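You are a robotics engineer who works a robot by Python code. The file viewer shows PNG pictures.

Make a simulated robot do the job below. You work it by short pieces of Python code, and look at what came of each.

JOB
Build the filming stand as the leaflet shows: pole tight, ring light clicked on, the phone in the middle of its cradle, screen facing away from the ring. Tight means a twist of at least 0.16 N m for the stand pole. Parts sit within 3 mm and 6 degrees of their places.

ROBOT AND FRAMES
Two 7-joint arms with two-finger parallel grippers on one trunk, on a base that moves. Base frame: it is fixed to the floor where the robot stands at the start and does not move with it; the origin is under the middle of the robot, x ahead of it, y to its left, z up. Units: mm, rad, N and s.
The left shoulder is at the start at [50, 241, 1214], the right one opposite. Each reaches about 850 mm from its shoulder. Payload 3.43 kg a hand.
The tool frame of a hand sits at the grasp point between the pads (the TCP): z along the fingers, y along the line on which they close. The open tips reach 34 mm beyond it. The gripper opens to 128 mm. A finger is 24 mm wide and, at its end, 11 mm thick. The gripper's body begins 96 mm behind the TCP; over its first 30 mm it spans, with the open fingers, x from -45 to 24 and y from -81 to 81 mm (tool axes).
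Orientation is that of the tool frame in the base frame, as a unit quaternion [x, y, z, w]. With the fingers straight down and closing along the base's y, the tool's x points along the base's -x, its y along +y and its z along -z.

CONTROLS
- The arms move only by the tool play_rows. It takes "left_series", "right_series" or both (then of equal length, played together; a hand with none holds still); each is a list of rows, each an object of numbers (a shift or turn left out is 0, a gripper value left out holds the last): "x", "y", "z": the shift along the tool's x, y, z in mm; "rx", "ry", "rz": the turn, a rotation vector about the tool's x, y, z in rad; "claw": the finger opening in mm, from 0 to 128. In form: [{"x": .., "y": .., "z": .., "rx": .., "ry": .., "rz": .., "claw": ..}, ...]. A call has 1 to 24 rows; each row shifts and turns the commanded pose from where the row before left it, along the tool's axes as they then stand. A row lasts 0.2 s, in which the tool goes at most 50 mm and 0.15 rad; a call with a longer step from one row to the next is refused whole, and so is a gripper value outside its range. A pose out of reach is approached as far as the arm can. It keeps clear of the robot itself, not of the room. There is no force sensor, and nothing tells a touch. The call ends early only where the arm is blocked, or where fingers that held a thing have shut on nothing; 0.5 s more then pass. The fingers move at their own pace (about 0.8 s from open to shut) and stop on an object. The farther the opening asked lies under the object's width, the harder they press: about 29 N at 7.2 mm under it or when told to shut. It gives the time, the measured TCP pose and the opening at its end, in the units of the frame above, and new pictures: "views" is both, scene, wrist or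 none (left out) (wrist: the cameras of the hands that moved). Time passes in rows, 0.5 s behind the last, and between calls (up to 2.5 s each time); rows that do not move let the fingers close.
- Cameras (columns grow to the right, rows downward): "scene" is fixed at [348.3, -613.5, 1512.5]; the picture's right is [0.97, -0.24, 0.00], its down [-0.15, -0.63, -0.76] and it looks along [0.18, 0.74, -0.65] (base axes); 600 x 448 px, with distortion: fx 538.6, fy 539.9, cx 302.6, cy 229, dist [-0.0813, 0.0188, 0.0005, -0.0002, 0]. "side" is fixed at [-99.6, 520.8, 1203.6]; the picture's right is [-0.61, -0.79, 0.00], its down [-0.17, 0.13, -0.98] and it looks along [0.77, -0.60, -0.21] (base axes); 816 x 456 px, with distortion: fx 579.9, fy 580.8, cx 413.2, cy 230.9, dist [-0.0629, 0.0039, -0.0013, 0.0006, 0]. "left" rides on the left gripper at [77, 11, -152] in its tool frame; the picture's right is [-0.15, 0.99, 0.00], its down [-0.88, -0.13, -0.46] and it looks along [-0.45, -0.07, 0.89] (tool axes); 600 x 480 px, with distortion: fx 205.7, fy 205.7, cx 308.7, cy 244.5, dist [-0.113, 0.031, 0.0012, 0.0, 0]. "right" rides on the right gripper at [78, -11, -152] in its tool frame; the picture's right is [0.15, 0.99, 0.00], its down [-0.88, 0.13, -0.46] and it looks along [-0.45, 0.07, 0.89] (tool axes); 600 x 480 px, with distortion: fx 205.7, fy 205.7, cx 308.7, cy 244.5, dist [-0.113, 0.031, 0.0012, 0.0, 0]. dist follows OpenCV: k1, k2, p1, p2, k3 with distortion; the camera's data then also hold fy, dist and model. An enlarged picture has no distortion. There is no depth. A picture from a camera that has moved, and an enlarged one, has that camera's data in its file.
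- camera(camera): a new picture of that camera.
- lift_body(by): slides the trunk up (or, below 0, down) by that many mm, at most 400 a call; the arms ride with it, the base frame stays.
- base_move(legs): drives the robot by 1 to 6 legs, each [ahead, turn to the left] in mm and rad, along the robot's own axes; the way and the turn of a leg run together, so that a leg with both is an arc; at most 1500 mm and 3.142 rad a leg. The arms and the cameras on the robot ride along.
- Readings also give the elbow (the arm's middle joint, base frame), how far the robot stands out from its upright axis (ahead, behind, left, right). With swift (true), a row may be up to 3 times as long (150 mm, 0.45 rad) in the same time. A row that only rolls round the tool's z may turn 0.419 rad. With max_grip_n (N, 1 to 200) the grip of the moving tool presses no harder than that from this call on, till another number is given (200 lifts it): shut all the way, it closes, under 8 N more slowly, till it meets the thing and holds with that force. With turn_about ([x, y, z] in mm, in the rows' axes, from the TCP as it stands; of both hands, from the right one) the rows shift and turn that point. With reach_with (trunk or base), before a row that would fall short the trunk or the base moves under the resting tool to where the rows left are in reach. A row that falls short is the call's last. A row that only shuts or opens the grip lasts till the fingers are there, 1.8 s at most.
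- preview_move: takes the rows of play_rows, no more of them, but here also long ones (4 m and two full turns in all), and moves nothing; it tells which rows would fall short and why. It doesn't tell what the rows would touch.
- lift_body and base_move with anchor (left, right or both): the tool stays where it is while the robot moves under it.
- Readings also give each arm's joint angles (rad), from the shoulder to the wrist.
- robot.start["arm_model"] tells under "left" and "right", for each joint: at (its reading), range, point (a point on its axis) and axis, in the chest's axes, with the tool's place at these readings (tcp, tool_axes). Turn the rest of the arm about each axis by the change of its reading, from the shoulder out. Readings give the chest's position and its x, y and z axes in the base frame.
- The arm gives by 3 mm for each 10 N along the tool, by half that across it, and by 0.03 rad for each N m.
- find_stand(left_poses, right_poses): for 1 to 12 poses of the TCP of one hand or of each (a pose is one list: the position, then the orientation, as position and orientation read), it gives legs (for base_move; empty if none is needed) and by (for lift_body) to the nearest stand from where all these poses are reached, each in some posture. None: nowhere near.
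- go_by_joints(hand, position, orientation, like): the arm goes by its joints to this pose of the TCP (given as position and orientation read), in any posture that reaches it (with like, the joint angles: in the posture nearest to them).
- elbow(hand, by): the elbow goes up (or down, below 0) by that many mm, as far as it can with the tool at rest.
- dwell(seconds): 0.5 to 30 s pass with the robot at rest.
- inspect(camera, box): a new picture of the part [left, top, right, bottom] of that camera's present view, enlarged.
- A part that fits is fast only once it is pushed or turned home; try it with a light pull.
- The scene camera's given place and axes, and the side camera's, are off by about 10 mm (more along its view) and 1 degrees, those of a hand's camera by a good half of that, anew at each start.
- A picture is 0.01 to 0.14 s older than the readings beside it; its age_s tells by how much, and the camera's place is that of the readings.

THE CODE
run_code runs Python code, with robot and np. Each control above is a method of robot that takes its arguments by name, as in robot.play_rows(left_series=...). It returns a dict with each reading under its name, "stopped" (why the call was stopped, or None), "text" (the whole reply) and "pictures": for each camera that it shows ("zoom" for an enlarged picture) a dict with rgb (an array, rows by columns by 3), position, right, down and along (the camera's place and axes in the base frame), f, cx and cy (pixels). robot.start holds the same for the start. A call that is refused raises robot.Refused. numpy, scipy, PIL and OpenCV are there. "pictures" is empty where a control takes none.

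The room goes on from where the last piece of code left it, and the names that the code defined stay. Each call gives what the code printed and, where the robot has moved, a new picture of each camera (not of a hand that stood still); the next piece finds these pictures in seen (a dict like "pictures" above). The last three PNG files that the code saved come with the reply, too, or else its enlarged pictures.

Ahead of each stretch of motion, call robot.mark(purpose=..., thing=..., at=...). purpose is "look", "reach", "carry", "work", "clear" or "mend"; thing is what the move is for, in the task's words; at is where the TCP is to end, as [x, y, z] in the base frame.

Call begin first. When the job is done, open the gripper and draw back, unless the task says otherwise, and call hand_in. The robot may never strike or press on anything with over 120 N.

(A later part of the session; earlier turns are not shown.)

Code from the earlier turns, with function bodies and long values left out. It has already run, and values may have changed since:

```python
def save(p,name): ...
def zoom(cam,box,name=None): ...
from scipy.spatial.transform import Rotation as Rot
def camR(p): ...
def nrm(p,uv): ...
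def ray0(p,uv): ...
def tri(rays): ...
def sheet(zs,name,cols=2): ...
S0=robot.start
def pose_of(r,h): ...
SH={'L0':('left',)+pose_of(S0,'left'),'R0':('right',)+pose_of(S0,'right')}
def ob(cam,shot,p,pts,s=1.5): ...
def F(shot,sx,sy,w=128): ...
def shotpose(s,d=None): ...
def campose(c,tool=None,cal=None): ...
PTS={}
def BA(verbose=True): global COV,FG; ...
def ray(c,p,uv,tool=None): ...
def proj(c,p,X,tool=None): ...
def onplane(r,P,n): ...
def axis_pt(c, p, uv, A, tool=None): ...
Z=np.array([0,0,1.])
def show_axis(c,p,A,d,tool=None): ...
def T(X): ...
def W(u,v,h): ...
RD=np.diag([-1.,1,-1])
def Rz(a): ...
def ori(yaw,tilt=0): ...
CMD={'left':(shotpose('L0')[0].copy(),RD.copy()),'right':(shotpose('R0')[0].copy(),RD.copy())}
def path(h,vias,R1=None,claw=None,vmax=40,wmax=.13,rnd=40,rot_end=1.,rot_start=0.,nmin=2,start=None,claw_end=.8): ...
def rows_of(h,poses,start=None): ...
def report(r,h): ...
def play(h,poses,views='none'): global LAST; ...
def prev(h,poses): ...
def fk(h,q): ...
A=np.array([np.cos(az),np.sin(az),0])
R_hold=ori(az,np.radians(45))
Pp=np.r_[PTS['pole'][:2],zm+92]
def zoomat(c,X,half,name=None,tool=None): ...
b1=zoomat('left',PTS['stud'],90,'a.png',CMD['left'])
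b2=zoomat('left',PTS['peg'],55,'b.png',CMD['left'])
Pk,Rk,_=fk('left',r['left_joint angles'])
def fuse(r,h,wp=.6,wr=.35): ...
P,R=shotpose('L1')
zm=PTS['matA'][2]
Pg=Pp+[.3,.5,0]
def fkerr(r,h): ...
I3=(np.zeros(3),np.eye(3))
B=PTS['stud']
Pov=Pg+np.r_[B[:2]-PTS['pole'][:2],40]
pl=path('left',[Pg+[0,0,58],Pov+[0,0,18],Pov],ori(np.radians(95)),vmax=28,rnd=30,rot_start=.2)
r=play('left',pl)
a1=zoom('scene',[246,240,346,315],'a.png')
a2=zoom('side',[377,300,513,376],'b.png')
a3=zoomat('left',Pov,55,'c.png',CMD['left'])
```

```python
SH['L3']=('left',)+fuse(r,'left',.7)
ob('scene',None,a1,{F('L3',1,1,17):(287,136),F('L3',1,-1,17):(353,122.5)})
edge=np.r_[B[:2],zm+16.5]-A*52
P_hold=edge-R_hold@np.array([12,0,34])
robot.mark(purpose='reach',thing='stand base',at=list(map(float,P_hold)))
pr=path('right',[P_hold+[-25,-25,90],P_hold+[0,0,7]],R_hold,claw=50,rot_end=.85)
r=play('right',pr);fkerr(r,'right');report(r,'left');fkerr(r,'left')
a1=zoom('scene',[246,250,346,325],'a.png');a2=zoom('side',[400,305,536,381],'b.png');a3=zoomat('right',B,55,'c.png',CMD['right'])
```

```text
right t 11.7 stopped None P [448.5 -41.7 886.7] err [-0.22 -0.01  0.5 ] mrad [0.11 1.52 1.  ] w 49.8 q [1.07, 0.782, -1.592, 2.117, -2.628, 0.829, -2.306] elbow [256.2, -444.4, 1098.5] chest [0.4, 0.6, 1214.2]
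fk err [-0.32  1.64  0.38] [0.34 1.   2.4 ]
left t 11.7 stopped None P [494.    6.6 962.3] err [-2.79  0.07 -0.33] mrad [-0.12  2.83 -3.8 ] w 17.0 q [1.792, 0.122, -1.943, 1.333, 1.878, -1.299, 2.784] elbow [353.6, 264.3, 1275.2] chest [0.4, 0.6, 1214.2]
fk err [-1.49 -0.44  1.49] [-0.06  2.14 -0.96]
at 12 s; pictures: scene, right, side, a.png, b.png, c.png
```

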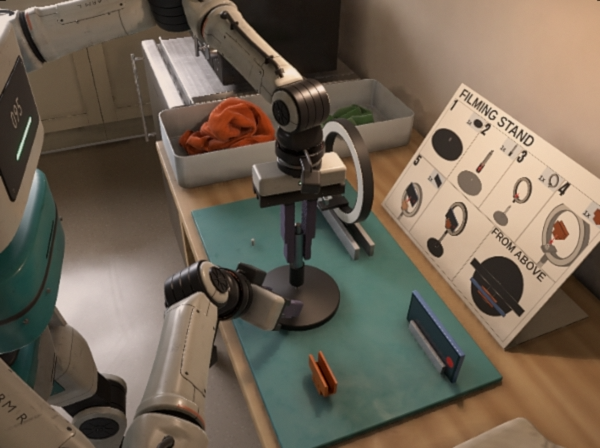

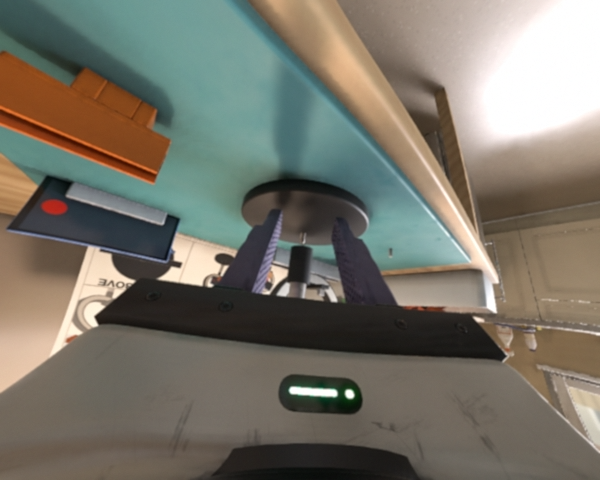

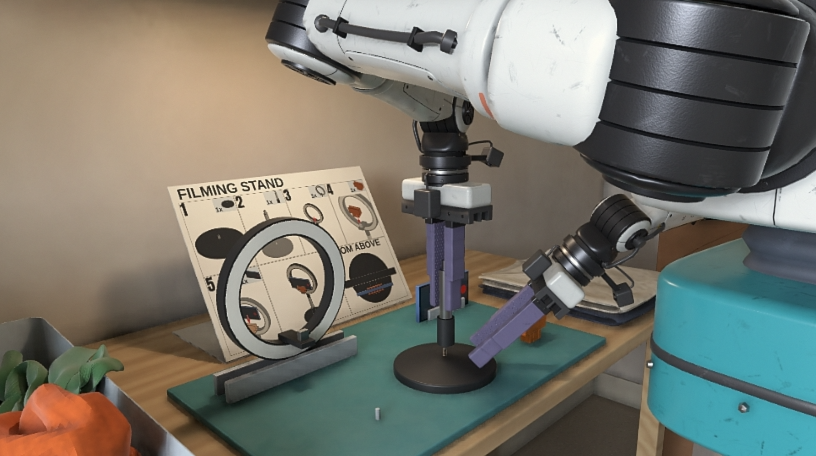

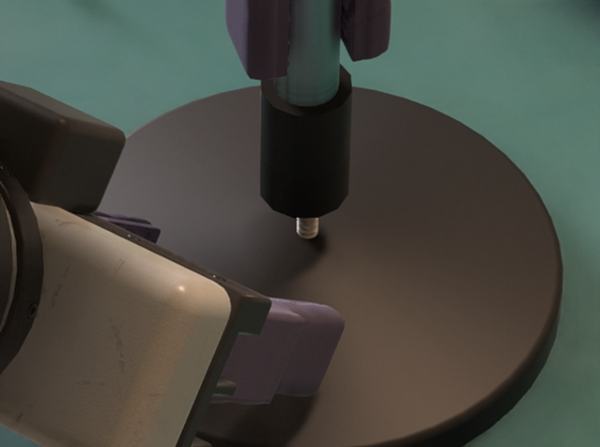

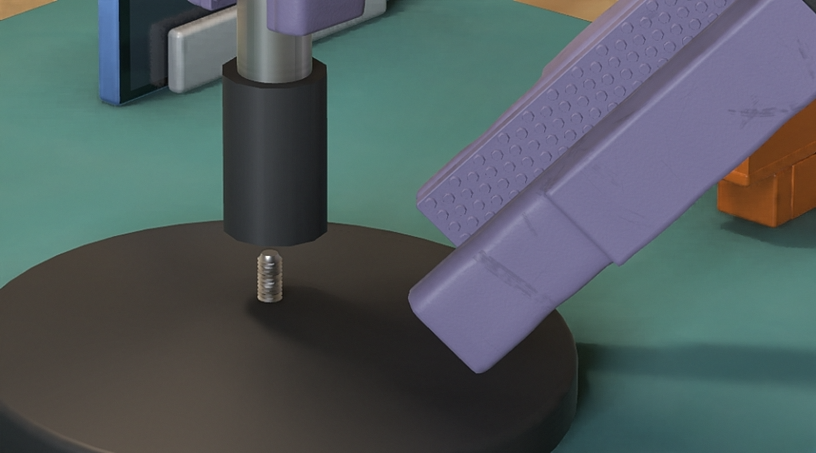

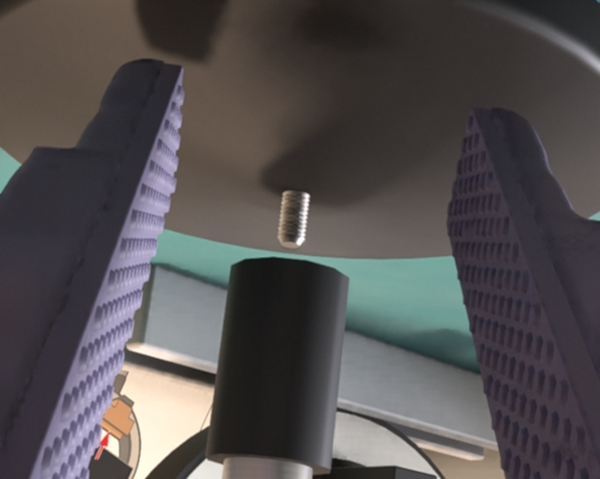

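```python
SH['R1']=('right',)+fuse(r,'right')
ob('right','R1',a3,{F('R1',1,-1,50):(182,66),F('R1',1,1,50):(473,108),'stud':(291,245)})
ob('side',None,a2,{F('R1',-1,-1,50):(416,206,2)})
b1=zoom('right',[0,40,190,192],'a.png');b2=zoom('right',[0,150,200,290],'b.png');b3=zoom('scene',[175,185,275,260],'c.png')
```

```text
at 12 s; pictures: a.png, b.png, c.png
```

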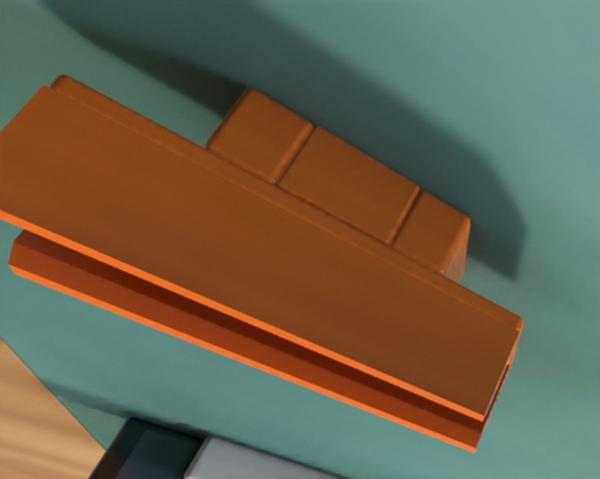

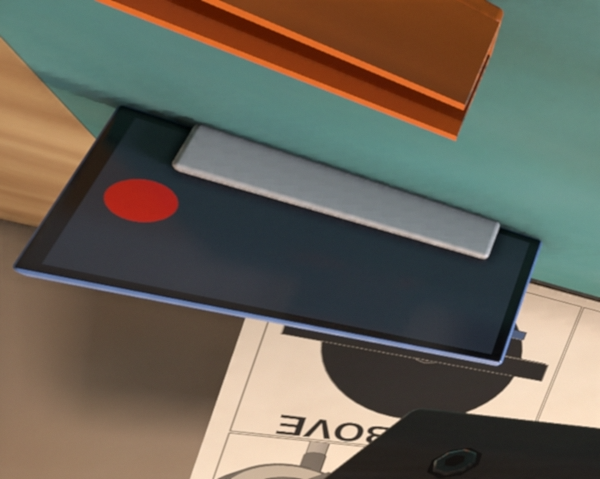

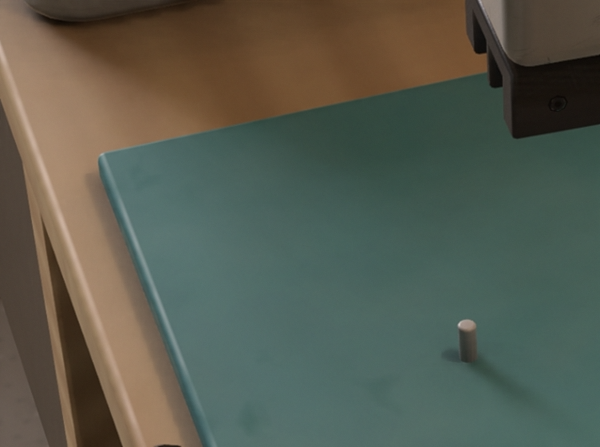

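```python
ob('right','R1',b1,{'c_nl':(486,415),'c_fl':(475,452),'c_fr':(17,275,2)});ob('right','R1',b2,{'dot':(141.5,200.5)});ob('scene',None,b3,{'matA':(102,154,2)})
zr_ph=b2
BA();zm=PTS['matA'][2]
P,R=shotpose('R1')
for s in(1,-1):
    X=P+R@[12,s*25.5,34];rr=np.linalg.norm(X[:2]-PTS['stud'][:2]);print('r',rr,'h',X[2]-zm,'surface',23.3-(23.3-14.2)*rr/75)
```

```text
scene [ -3.37  -3.65 -18.61] [ 0.55  0.52 -1.11] sd [2.16 2.25 2.11]
side [ 0.4  -1.72  5.86] [ 0.34 -0.13  0.61] sd [1.32 1.41 1.24]
left [2.21 3.09 6.55] [-0.07 -0.2  -0.34] sd [0.38 0.57 0.84]
right [0.09 5.1  1.96] [0.06 0.17 0.11] sd [0.51 0.64 0.83]
L0 [-0.29 -0.04 -0.07] [-0.01  0.01 -0.11]
R0 [ 0.29 -0.05 -0.01] [-0.    0.   -0.11]
L1 [ 0.11 -0.65  0.37] [-0.  -0.   0.1]
L2 [-0.08  0.03 -0.26] [-0.   -0.01  0.  ]
L3 [0.51 0.15 0.3 ] [ 0.   -0.01  0.  ]
R1 [-0.53  0.57 -0.39] [-0.    0.04  0.07]
fg [-0.28  0.73 -0.  ] rms 0.40146842365745555
stud [496.39   5.54 866.47] [0.46 0.46 0.81]
pole [443.78 159.45 957.29] [0.39 0.42 0.8 ]
railR [627.75  77.31 861.54] [0.95 0.84 1.14]
rail2R [658.75  82.43 861.78] [1.08 0.97 1.17]
peg [591.85 181.04 907.9 ] [0.59 0.57 0.9 ]
matB [688.24 345.46 831.17] [1.35 0.99 1.14]
b_fl [578.24 190.78 894.11] [0.58 0.57 0.9 ]
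b_fr [581.97 167.63 893.53] [0.57 0.56 0.9 ]
b_br [638.49 176.13 893.94] [0.67 0.63 0.93]
b_bl [635.37 199.14 893.91] [0.68 0.64 0.93]
lfBL [742.64 233.36 831.46] [0.97 0.83 1.07]
lfBR [ 806.19 -163.19  831.51] [1.19 1.   1.11]
dot [ 683.68 -202.52  866.42] [0.95 0.83 1.  ]
phR [ 690.16 -217.57  899.67] [1.05 0.95 1.04]
phL [670.8  -81.03 899.85] [0.99 0.92 1.03]
matC [ 771.14 -225.66  831.23] [1.47 1.25 1.18]
matD [ 417.23 -277.12  831.26] [1.41 1.96 1.18]
c_nr [ 487.6  -207.79  874.55] [0.71 0.68 0.88]
lfTL [ 872.72  254.19 1058.31] [1.15 1.13 1.14]
lfTL0 [ 885.95  264.9  1085.15] [1.18 1.16 1.15]
c_nl [ 478.91 -148.25  874.49] [0.64 0.56 0.85]
c_fl [ 497.58 -145.71  874.51] [0.64 0.57 0.85]
c_fr [ 506.32 -205.03  874.52] [0.73 0.68 0.88]
matA [334.94 293.97 831.22] [0.81 1.08 1.18]
pole2 [443.63 160.2  956.69] [0.43 1.07 1.39]
res left L0 ('F', 'L0', -1, 1, 128) [-0.6  -2.01]
r 58.18696369511788 h 22.376574951993234 surface 16.239981738325696
r 57.02818857936925 h 22.335255487431937 surface 16.380579785703198
at 12 s; pictures: none, as the robot has not moved
```

```python
Ph=CMD['right'][0]+[0,0,-10.5]
robot.mark(purpose='work',thing='stand base',at=list(map(float,Ph)))
r=play('right',path('right',[Ph],vmax=5));fkerr(r,'right');report(r,'left')
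a1=zoom('scene',[246,250,346,325],'a.png');a2=zoom('side',[400,305,536,381],'b.png');a3=zoom('right',[249,199,359,287],'c.png')
def prof(p,row,c0,c1,n=5): 
    g=np.asarray(p['rgb']).astype(float).mean(2)[row-n:row+n+1,c0:c1].mean(0);return g
def edges(p,row,cs,n=4,w=6):
    out=[]
    for c in cs:
        g=np.asarray(p['rgb']).astype(float)[row-n:row+n+1,c-w-1:c+w+2].mean(0);d=np.linalg.norm(g[2:]-g[:-2],axis=1);i=d.argmax()
        lo,hi=max(0,i-2),min(len(d),i+3);out.append(c-w+np.sum(np.arange(lo,hi)*d[lo:hi]**2)/np.sum(d[lo:hi]**2))
    return np.array(out)
```

```text
right t 12.5 stopped None P [447.6 -40.8 878.6] err [-1.12  0.89  2.9 ] mrad [ 2.11 -3.31  1.83] w 49.9 q [1.051, 0.78, -1.595, 2.105, -2.655, 0.815, -2.302] elbow [255.6, -444.5, 1095.4] chest [-0.2, 0.8, 1213.5]
fk err [-0.32  1.51  3.21] [ 1.89 -3.69  2.96]
left t 12.5 stopped None P [493.8   6.3 963.5] err [-2.99 -0.23  0.87] mrad [-1.47  1.35 -0.98] w 17.0 q [1.792, 0.122, -1.943, 1.333, 1.878, -1.299, 2.784] elbow [353.6, 264.3, 1275.2] chest [-0.2, 0.8, 1213.5]
at 13 s; pictures: scene, right, side, a.png, b.png, c.png
```

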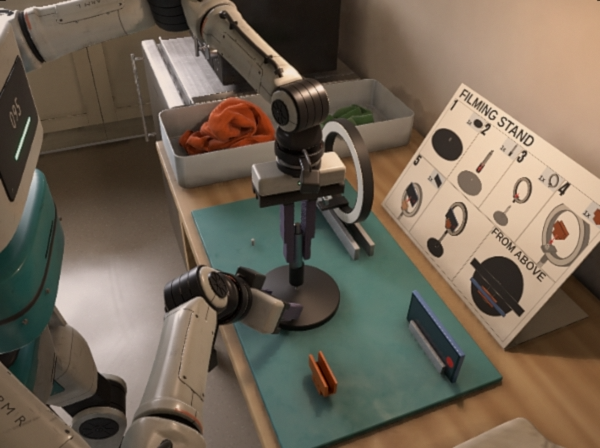

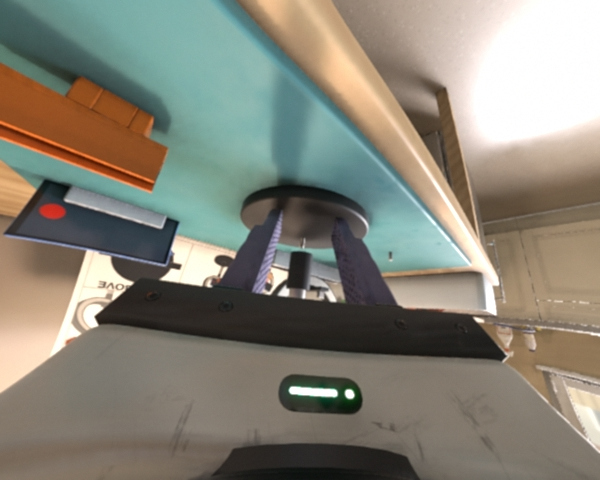

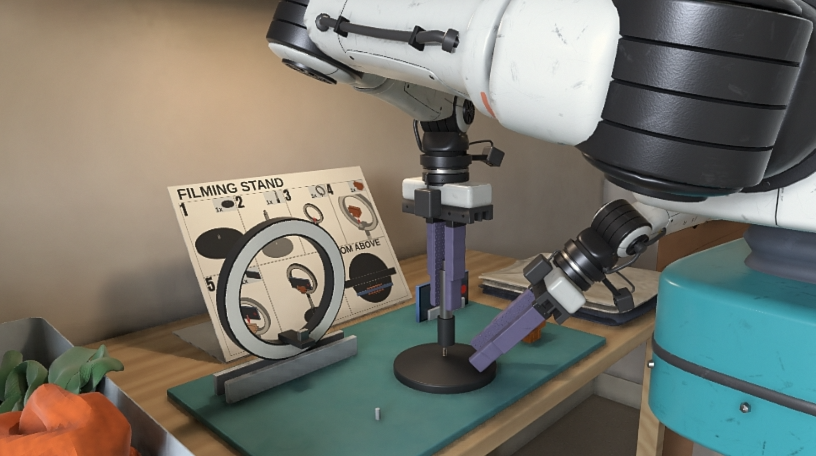

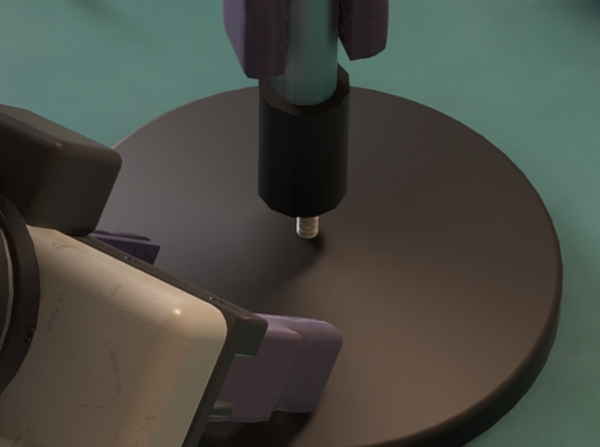

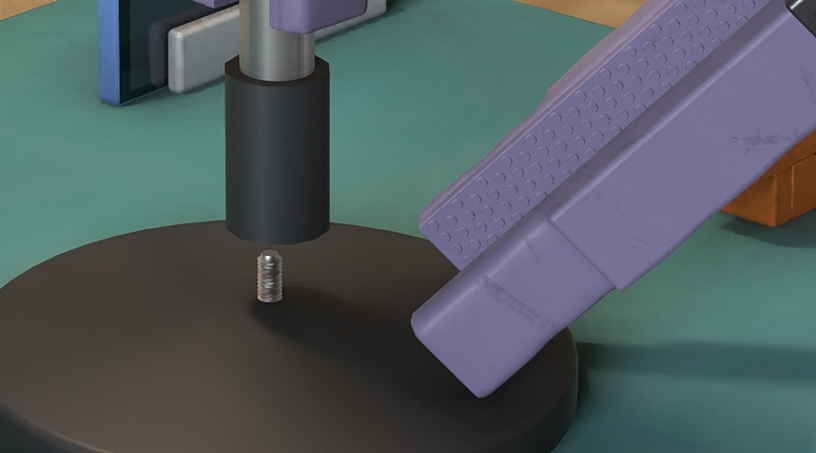

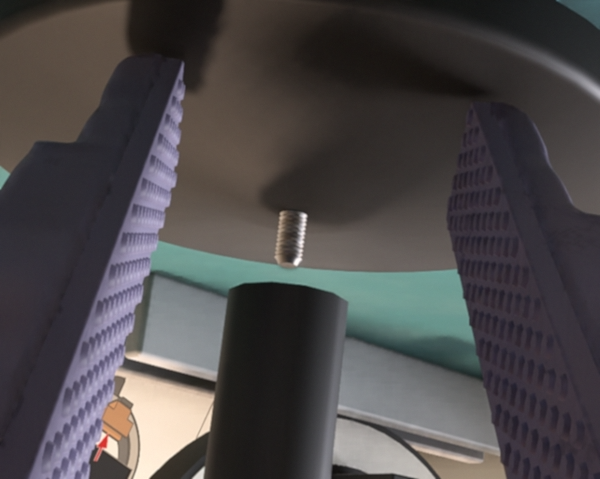

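```python
RT=fuse(r,'right',.8)
def xy_from(rs):
    A_=[];b_=[]
    for o,d in rs:
        n=np.array([-d[1],d[0]]);n/=np.linalg.norm(n);A_.append(n);b_.append(n@o[:2])
    x=np.linalg.lstsq(np.array(A_),np.array(b_),rcond=None)[0];return x,np.array(A_)@x-b_
def mid(c,p,row,cs,tool=None):
    e=edges(p,row,cs);return ray(c,p,(e.mean(),row),tool)
sl=xy_from([mid('scene',a1,180,[258,347]),mid('side',a2,215,[226,329]),mid('right',a3,312,[227,346],RT)])
st=xy_from([mid('scene',a1,226,[297,319]),mid('side',a2,285,[257,282]),mid('right',a3,240,[276,305],RT)])
print(sl,st,st[0]-sl[0])
print('sleeve top',xy_from([mid('scene',a1,100,[259,349]),mid('side',a2,95,[225,329])]),xy_from([mid('scene',a1,180,[258,347]),mid('side',a2,215,[226,329])]))
B=PTS['stud']
show_axis('side',a2,B,{'slvBotL':(226,229),'slvBotR':(329,229),'studtop':(270,252),'studbot':(257,299)})
```

```text
(array([494.4 ,   4.78]), array([-0.21, -0.1 ,  0.18])) (array([496.41,   5.51]), array([-0.25, -0.12,  0.23])) [2.01 0.74]
sleeve top (array([494.34,   5.12]), array([-0.,  0.])) (array([494.25,   5.04]), array([-0.,  0.]))
slvBotL -10.7 872.5 41.3
slvBotR 14.4 872.8 41.5
studtop 0.0 866.6 35.4
studbot -3.2 854.3 23.1
at 13 s; pictures: none, as the robot has not moved
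```

```python
P0,R0=CMD['left'];P1=P0+[2.0,.75,-11]
robot.mark(purpose='carry',thing='stand pole',at=list(map(float,P1)))
pl=[(P0+d,R0,None) for d in np.array([[1.3,.5,-1],[2,.75,-3],[2,.75,-5.5],[2,.75,-8],[2,.75,-10],[2,.75,-11]])]
r=play('left',pl);fkerr(r,'left')
def look_pole():
    global a1,a2,a3
    a1=zoom('scene',[246,240,346,315],'a.png');a2=zoom('side',[377,300,513,376],'b.png');a3=zoom('right',[249,199,359,287],'c.png')
look_pole()
```

```text
left t 13.9 stopped None P [496.6   8.1 951.7] err [-2.19  0.82  0.07] mrad [-0.12  2.83 -3.8 ] w 17.0 q [1.768, 0.12, -1.95, 1.319, 1.864, -1.286, 2.775] elbow [353.8, 259.0, 1267.9] chest [0.1, 0.8, 1213.3]
fk err [-0.92  0.21  0.05] [-0.87  4.11 -1.42]
at 14 s; pictures: scene, left, side, a.png, b.png, c.png
```

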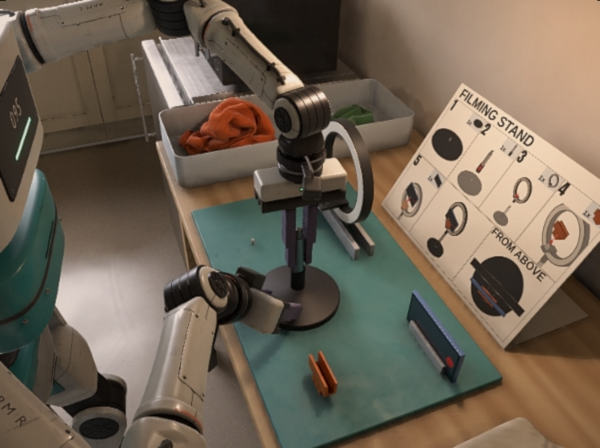

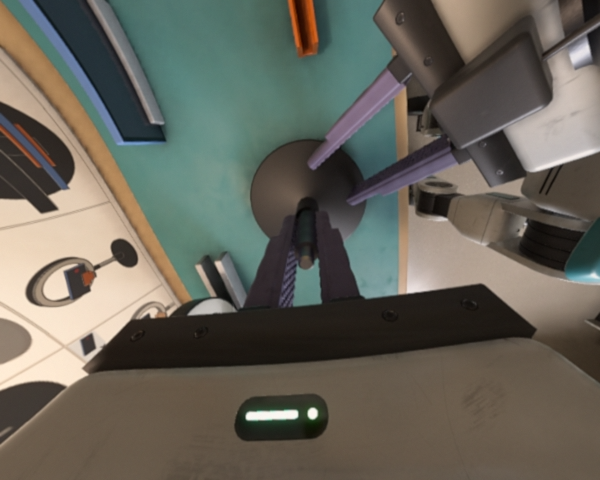

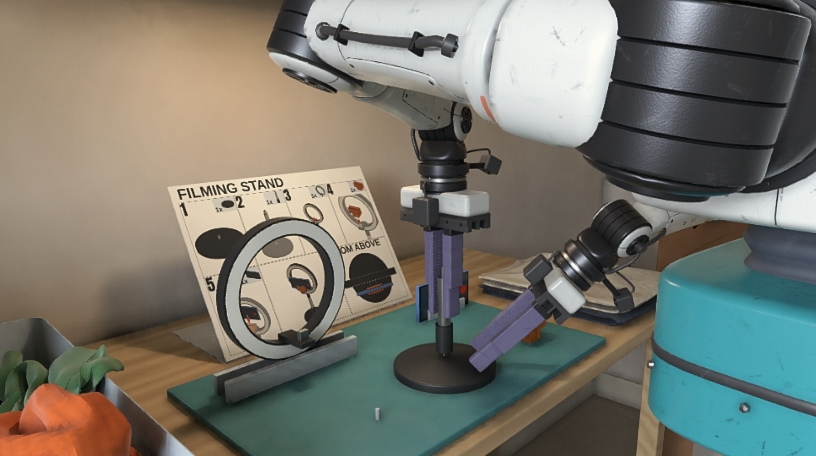

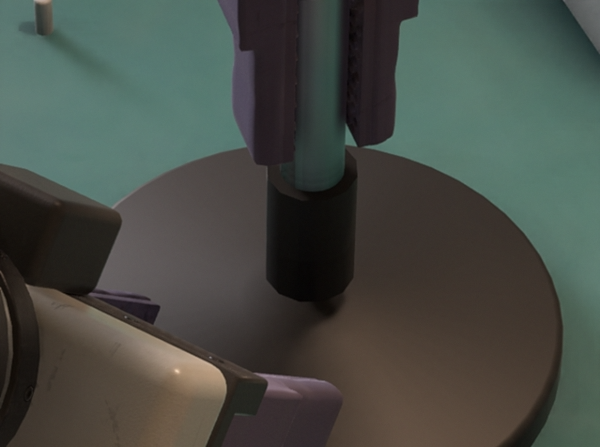

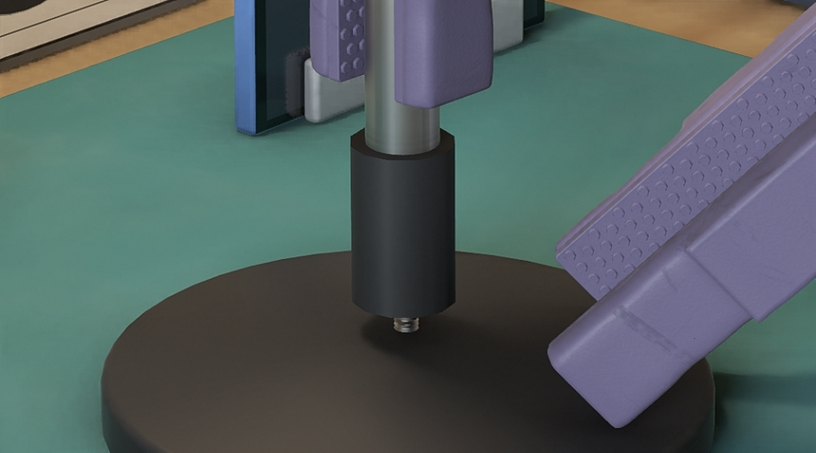

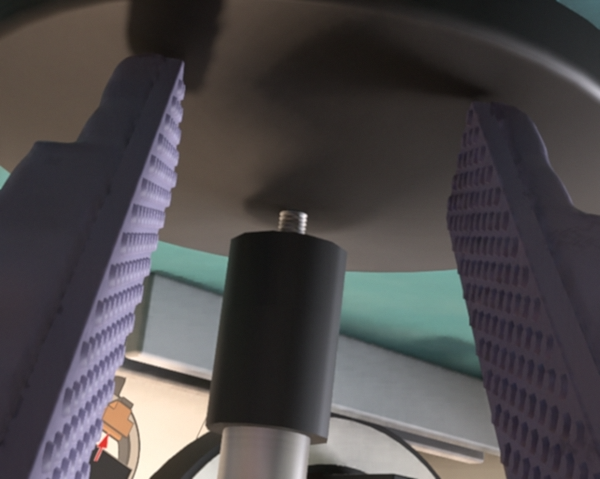

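```python
show_axis('side',a2,B,{'slvBotL':(352,301),'slvBotR':(455,302)})
ref_side=a2; ref_right=a3
P0,R0=CMD['left'];P1=P0+[-.6,-.15,-4.5]
robot.mark(purpose='carry',thing='stand pole',at=list(map(float,P1)))
r=play('left',path('left',[P1],vmax=2.5));fkerr(r,'left')
look_pole()
```

```text
slvBotL -13.3 861.5 30.3
slvBotR 11.8 861.6 30.3
left t 14.6 stopped None P [495.5   6.2 946.6] err [-2.69 -0.93 -0.53] mrad [-1.47  1.35 -3.8 ] w 17.0 q [1.761, 0.12, -1.953, 1.323, 1.857, -1.276, 2.78] elbow [356.7, 258.3, 1265.0] chest [-0.1, 0.7, 1213.3]
fk err [-1.07 -0.4   0.22] [-3.49  2.56 -1.49]
at 15 s; pictures: scene, left, side, a.png, b.png, c.png
```

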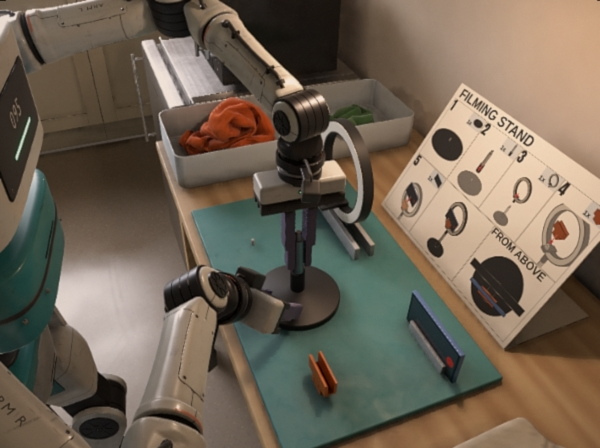

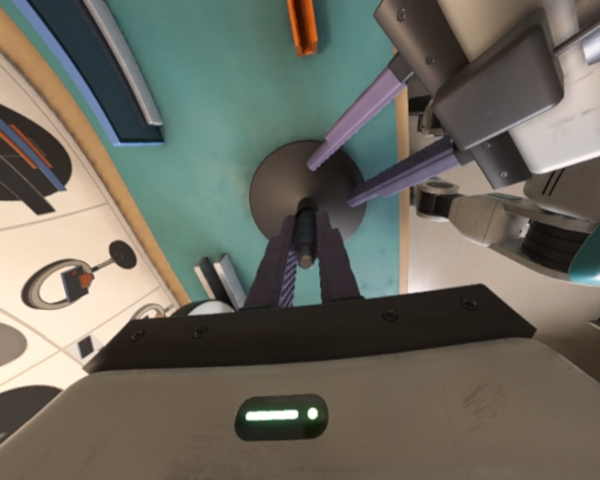

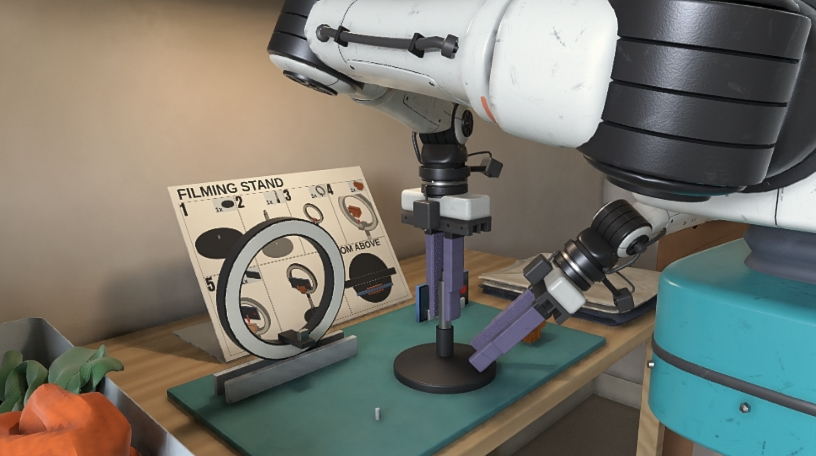

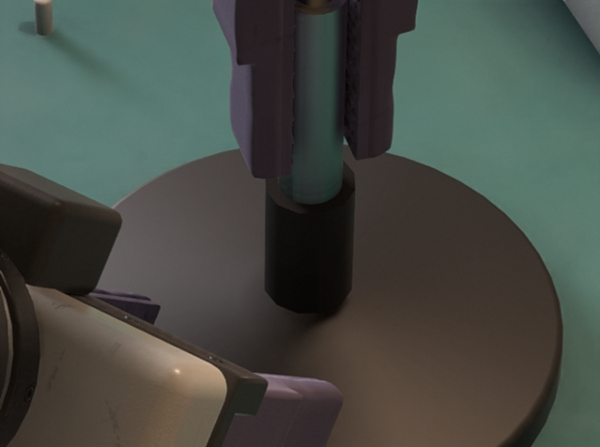

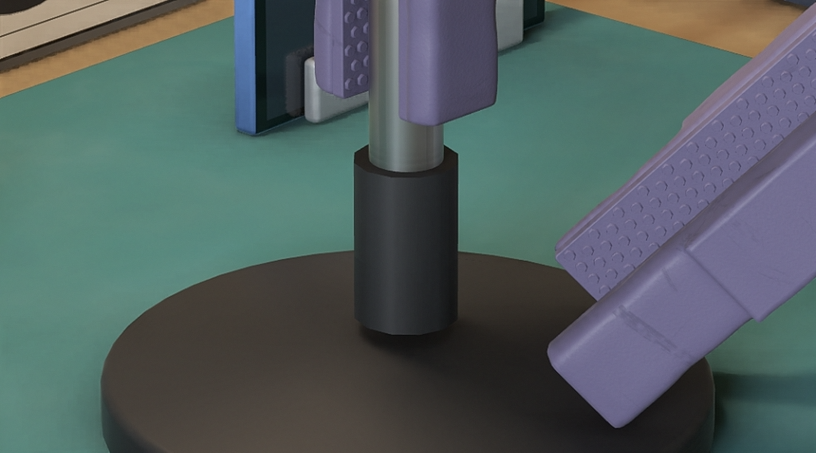

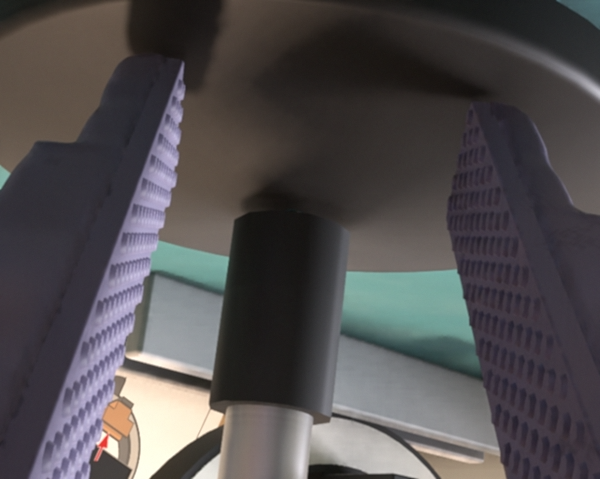

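```python
def turn(h,ang,wmax=.36,claw=None):
    P0,R0=CMD[h]
    for n in range(1,100):
        t=(np.arange(n)+.5)/n; v=np.minimum(1,np.minimum(t/.2,(1-t)/.2)+.15); f=np.cumsum(v)/v.sum()
        if np.diff(np.r_[0,f]).max()*abs(ang)<=wmax: break
    return [(P0,R0@Rz(ang*a),claw) for a in f]
P0,R0=CMD['left'];P1=P0+[0,0,-3]
robot.mark(purpose='work',thing='stand pole',at=list(map(float,P1)))
pl=[(P0+[0,0,-1.5],R0,None),(P1,R0,None)]+[(P1,R,None) for _,R,_ in turn('left',2.0)]
r=play('left',pl);fkerr(r,'left')
look_pole();a4=zoom('left',[252,185,362,273],'a.png')
```

```text
left t 16.7 stopped None P [496.    5.8 946.2] err [-2.19 -1.33  2.07] mrad [2.31 1.63 2.44] w 17.0 q [1.682, 0.14, -1.84, 1.314, 1.751, -1.36, 0.801] elbow [356.4, 266.2, 1243.1] chest [-0.4, 0.8, 1213.8]
fk err [-0.98 -0.25  2.18] [1.39 6.77 3.9 ]
at 17 s; pictures: scene, left, side, b.png, c.png, a.png
```

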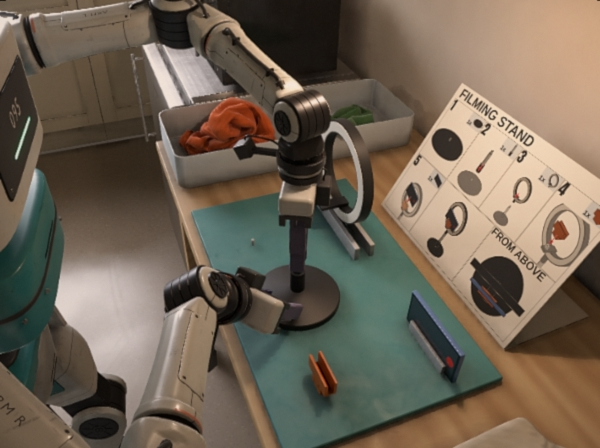

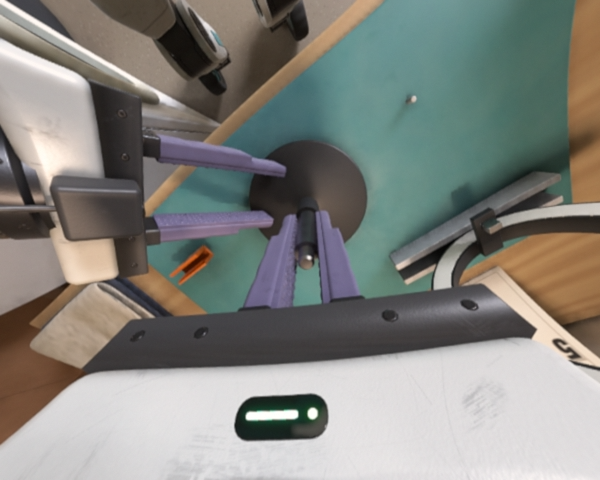

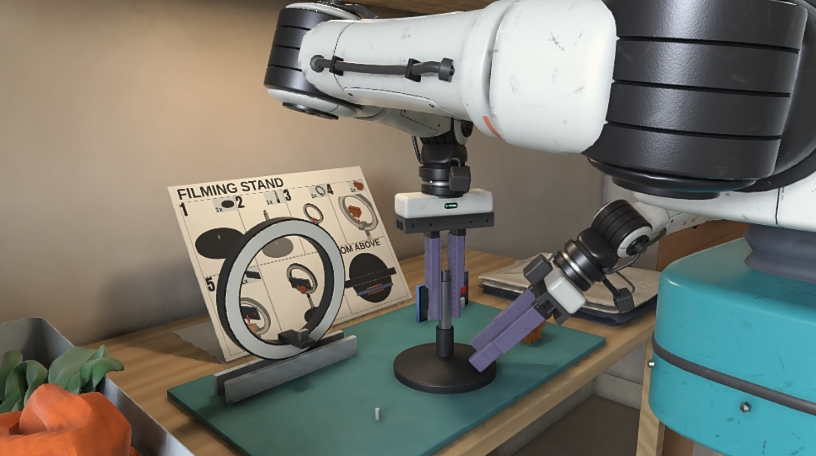

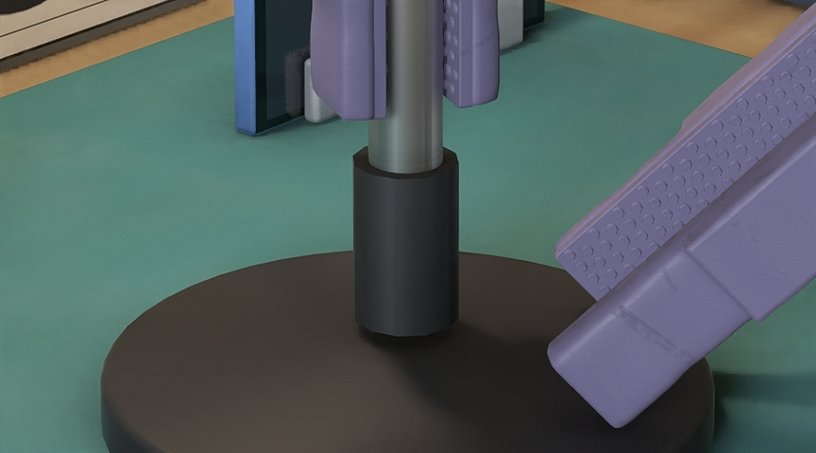

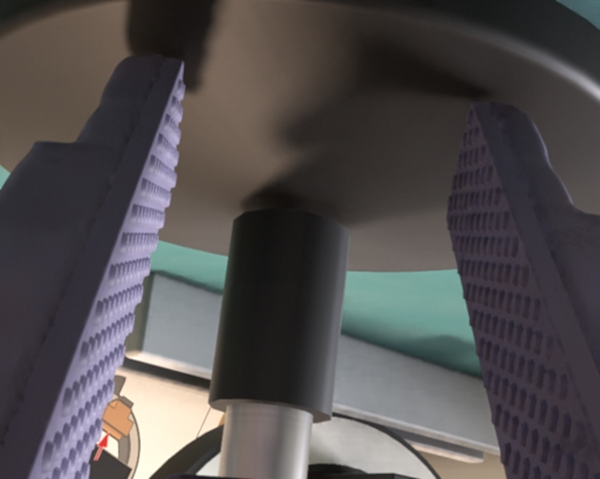

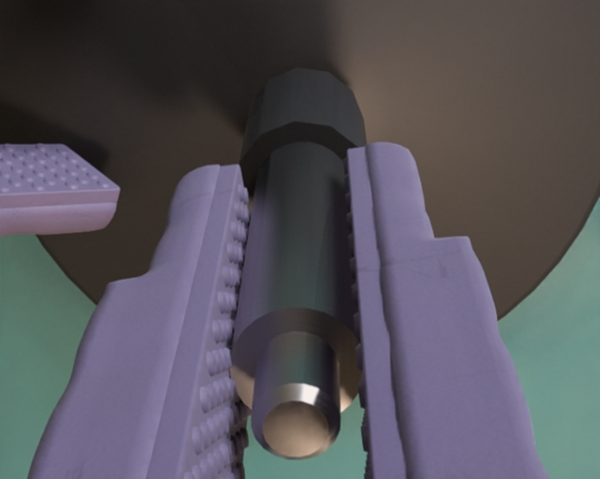

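```python
def vedge(p,col,row,n=8,w=8):
    g=np.asarray(p['rgb']).astype(float)[row-w-1:row+w+2,col-n:col+n+1].mean(1);d=np.linalg.norm(g[2:]-g[:-2],axis=1);i=d.argmax()
    lo,hi=max(0,i-2),min(len(d),i+3);return row-w+np.sum(np.arange(lo,hi)*d[lo:hi]**2)/np.sum(d[lo:hi]**2)
def poleh(): print('side row',round(vedge(a2,406,177,w=10),2),'right row',round(vedge(a3,268,397,w=12),2))
def look_pole():
    global a2,a3,a4
    a2=zoom('side',[377,300,513,376],'b.png');a3=zoom('right',[249,199,359,287],'c.png');a4=zoom('left',[252,185,362,273],'a.png');poleh()
poleh()
pl=turn('left',3.66);prev('left',pl)
robot.mark(purpose='work',thing='stand pole',at=list(map(float,CMD['left'][0])))
r=play('left',pl);fkerr(r,'left');report(r,'right');look_pole()
```

```text
side row 172.82 right row 403.69
every row is in reach
left t 19.6 stopped None P [496.3   8.2 946.9] err [-1.89  1.07  2.77] mrad [-1.82  0.83  0.14] w 17.0 q [1.604, 0.162, -1.721, 1.325, 1.641, -1.436, -2.847] elbow [359.6, 271.5, 1218.4] chest [-0.3, 0.8, 1213.0]
fk err [-1.35 -0.61  1.92] [-3.4   1.41 -0.79]
right t 19.6 stopped None P [447.8 -40.7 878.5] err [-0.92  0.99  2.8 ] mrad [-0.31 -4.31  2.83] w 50.0 q [1.051, 0.78, -1.595, 2.105, -2.656, 0.815, -2.302] elbow [255.6, -444.5, 1095.4] chest [-0.3, 0.8, 1213.0]
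side row 175.04 right row 400.72
at 20 s; pictures: scene, left, side, b.png, c.png, a.png
```

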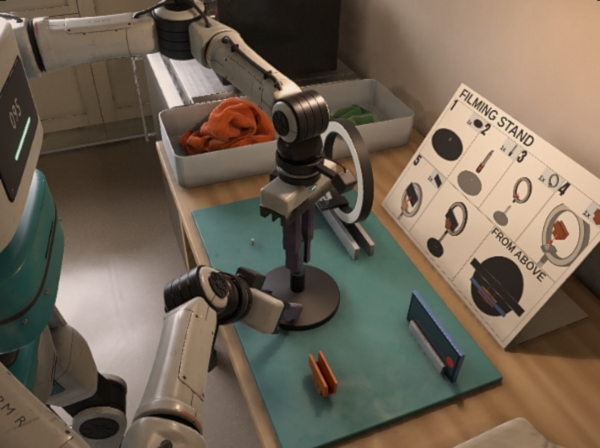

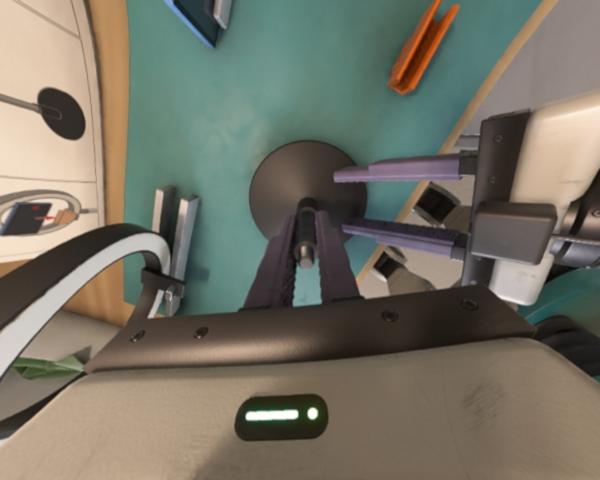

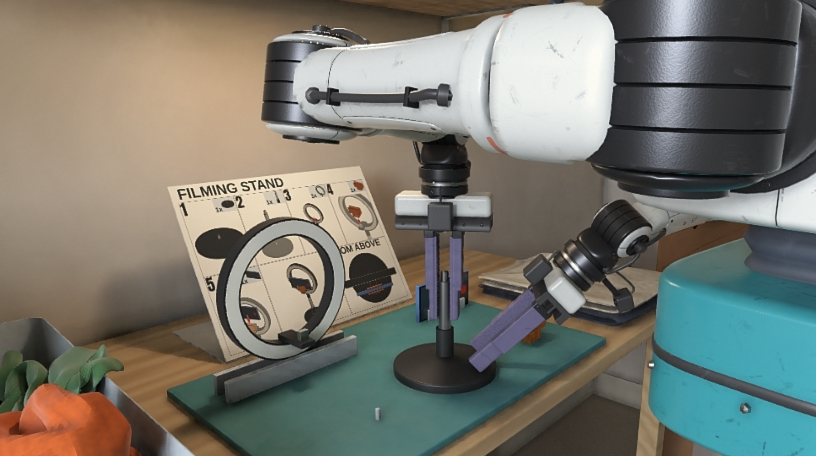

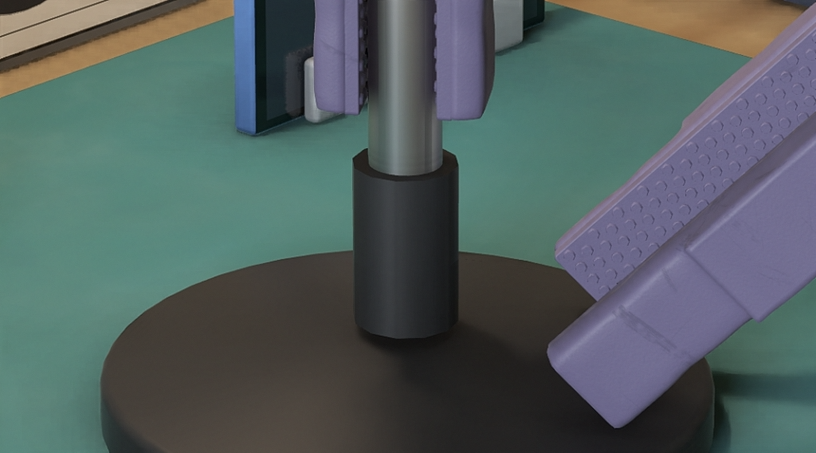

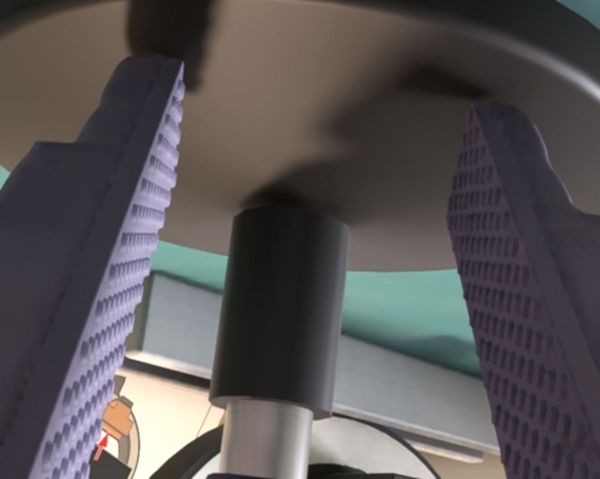

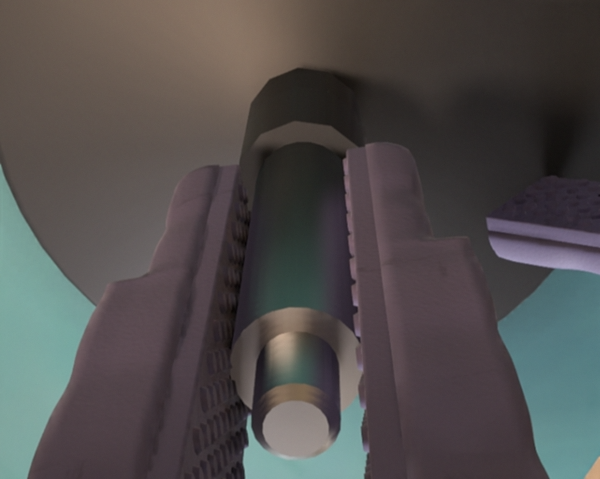

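```python
robot.mark(purpose='work',thing='stand pole',at=list(map(float,CMD['left'][0])))
P0,R0=CMD['left']
pl=[(P0,R0,32)]+turn('left',-5.66,wmax=.41)
pl.append((pl[-1][0],pl[-1][1],0))
r=play('left',pl);fkerr(r,'left');look_pole();g0=a4
```

```text
left t 25.3 stopped None P [496.5   6.4 944.2] err [-1.69 -0.73  0.07] mrad [0.   0.   3.32] w 17.0 q [1.751, 0.117, -1.953, 1.319, 1.845, -1.276, 2.789] elbow [357.7, 257.9, 1260.9] chest [-0.1, 0.9, 1213.8]
fk err [-0.59 -0.05 -0.55] [1.51 0.72 4.76]
side row 174.94 right row 400.79
at 25 s; pictures: scene, left, side, b.png, c.png, a.png
```

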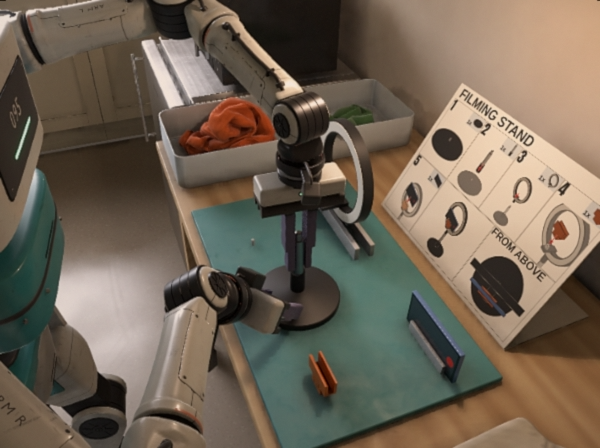

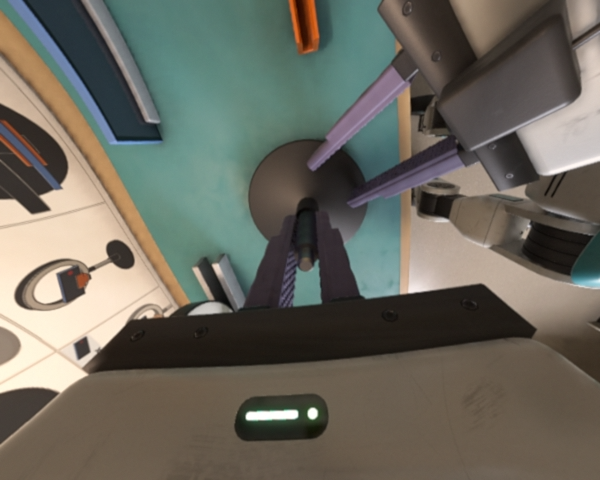

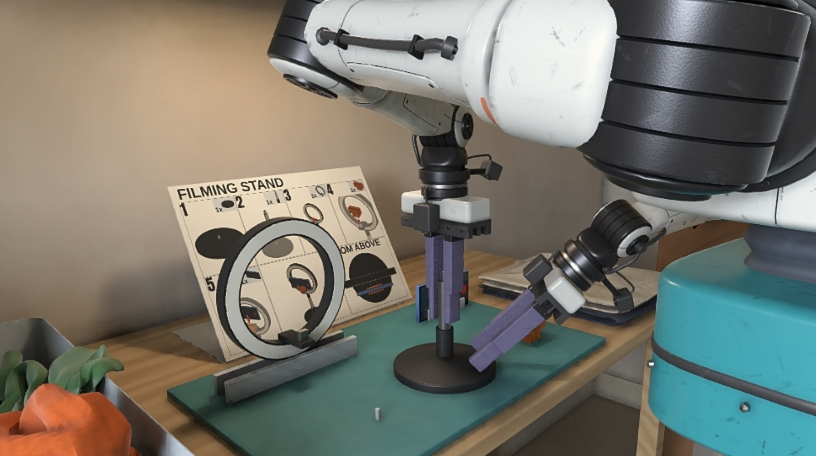

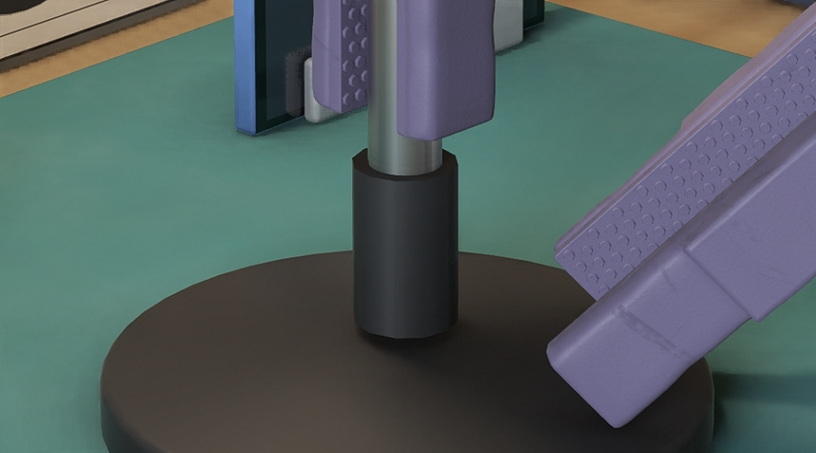

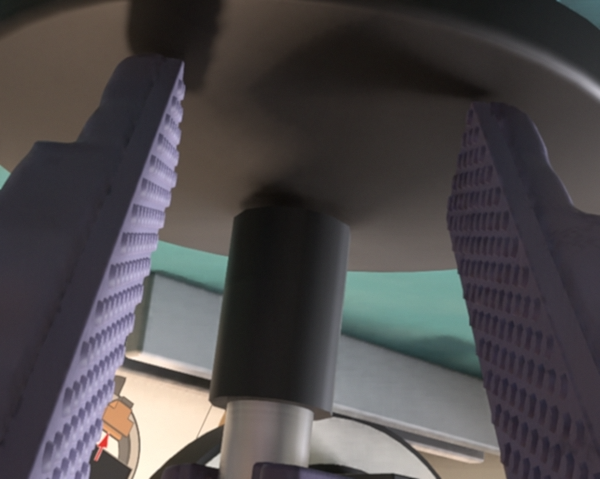

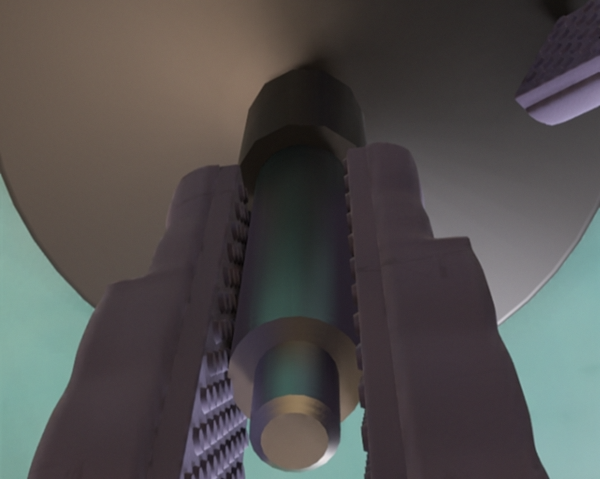

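```python
P0,R0=CMD['left'];P1=P0+[-.3,0,-1.5]
robot.mark(purpose='work',thing='stand pole',at=list(map(float,P1)))
pl=[(P1,R0@Rz(.05),None)]+[(P1,R@Rz(.05),None) for _,R,_ in turn('left',2.83)]
r=play('left',pl);fkerr(r,'left');report(r,'right');look_pole()
```

```text
left t 27.9 stopped None P [497.4   5.5 943.7] err [-0.49 -1.63  1.07] mrad [-2.79 -0.49 -3.45] w 17.0 q [1.665, 0.147, -1.82, 1.321, 1.724, -1.365, -0.079] elbow [359.6, 268.7, 1236.7] chest [-0.0, -1.1, 1211.7]
fk err [-0.39 -0.67 -0.34] [-3.08  0.73 -3.56]
right t 27.9 stopped None P [447.9 -40.7 878.5] err [-0.82  0.99  2.8 ] mrad [ 2.11 -5.31  3.24] w 50.0 q [1.051, 0.78, -1.593, 2.107, -2.656, 0.815, -2.302] elbow [255.6, -444.5, 1095.4] chest [-0.0, -1.1, 1211.7]
side row 177.01 right row 398.15
at 28 s; pictures: scene, left, side, b.png, c.png, a.png
```

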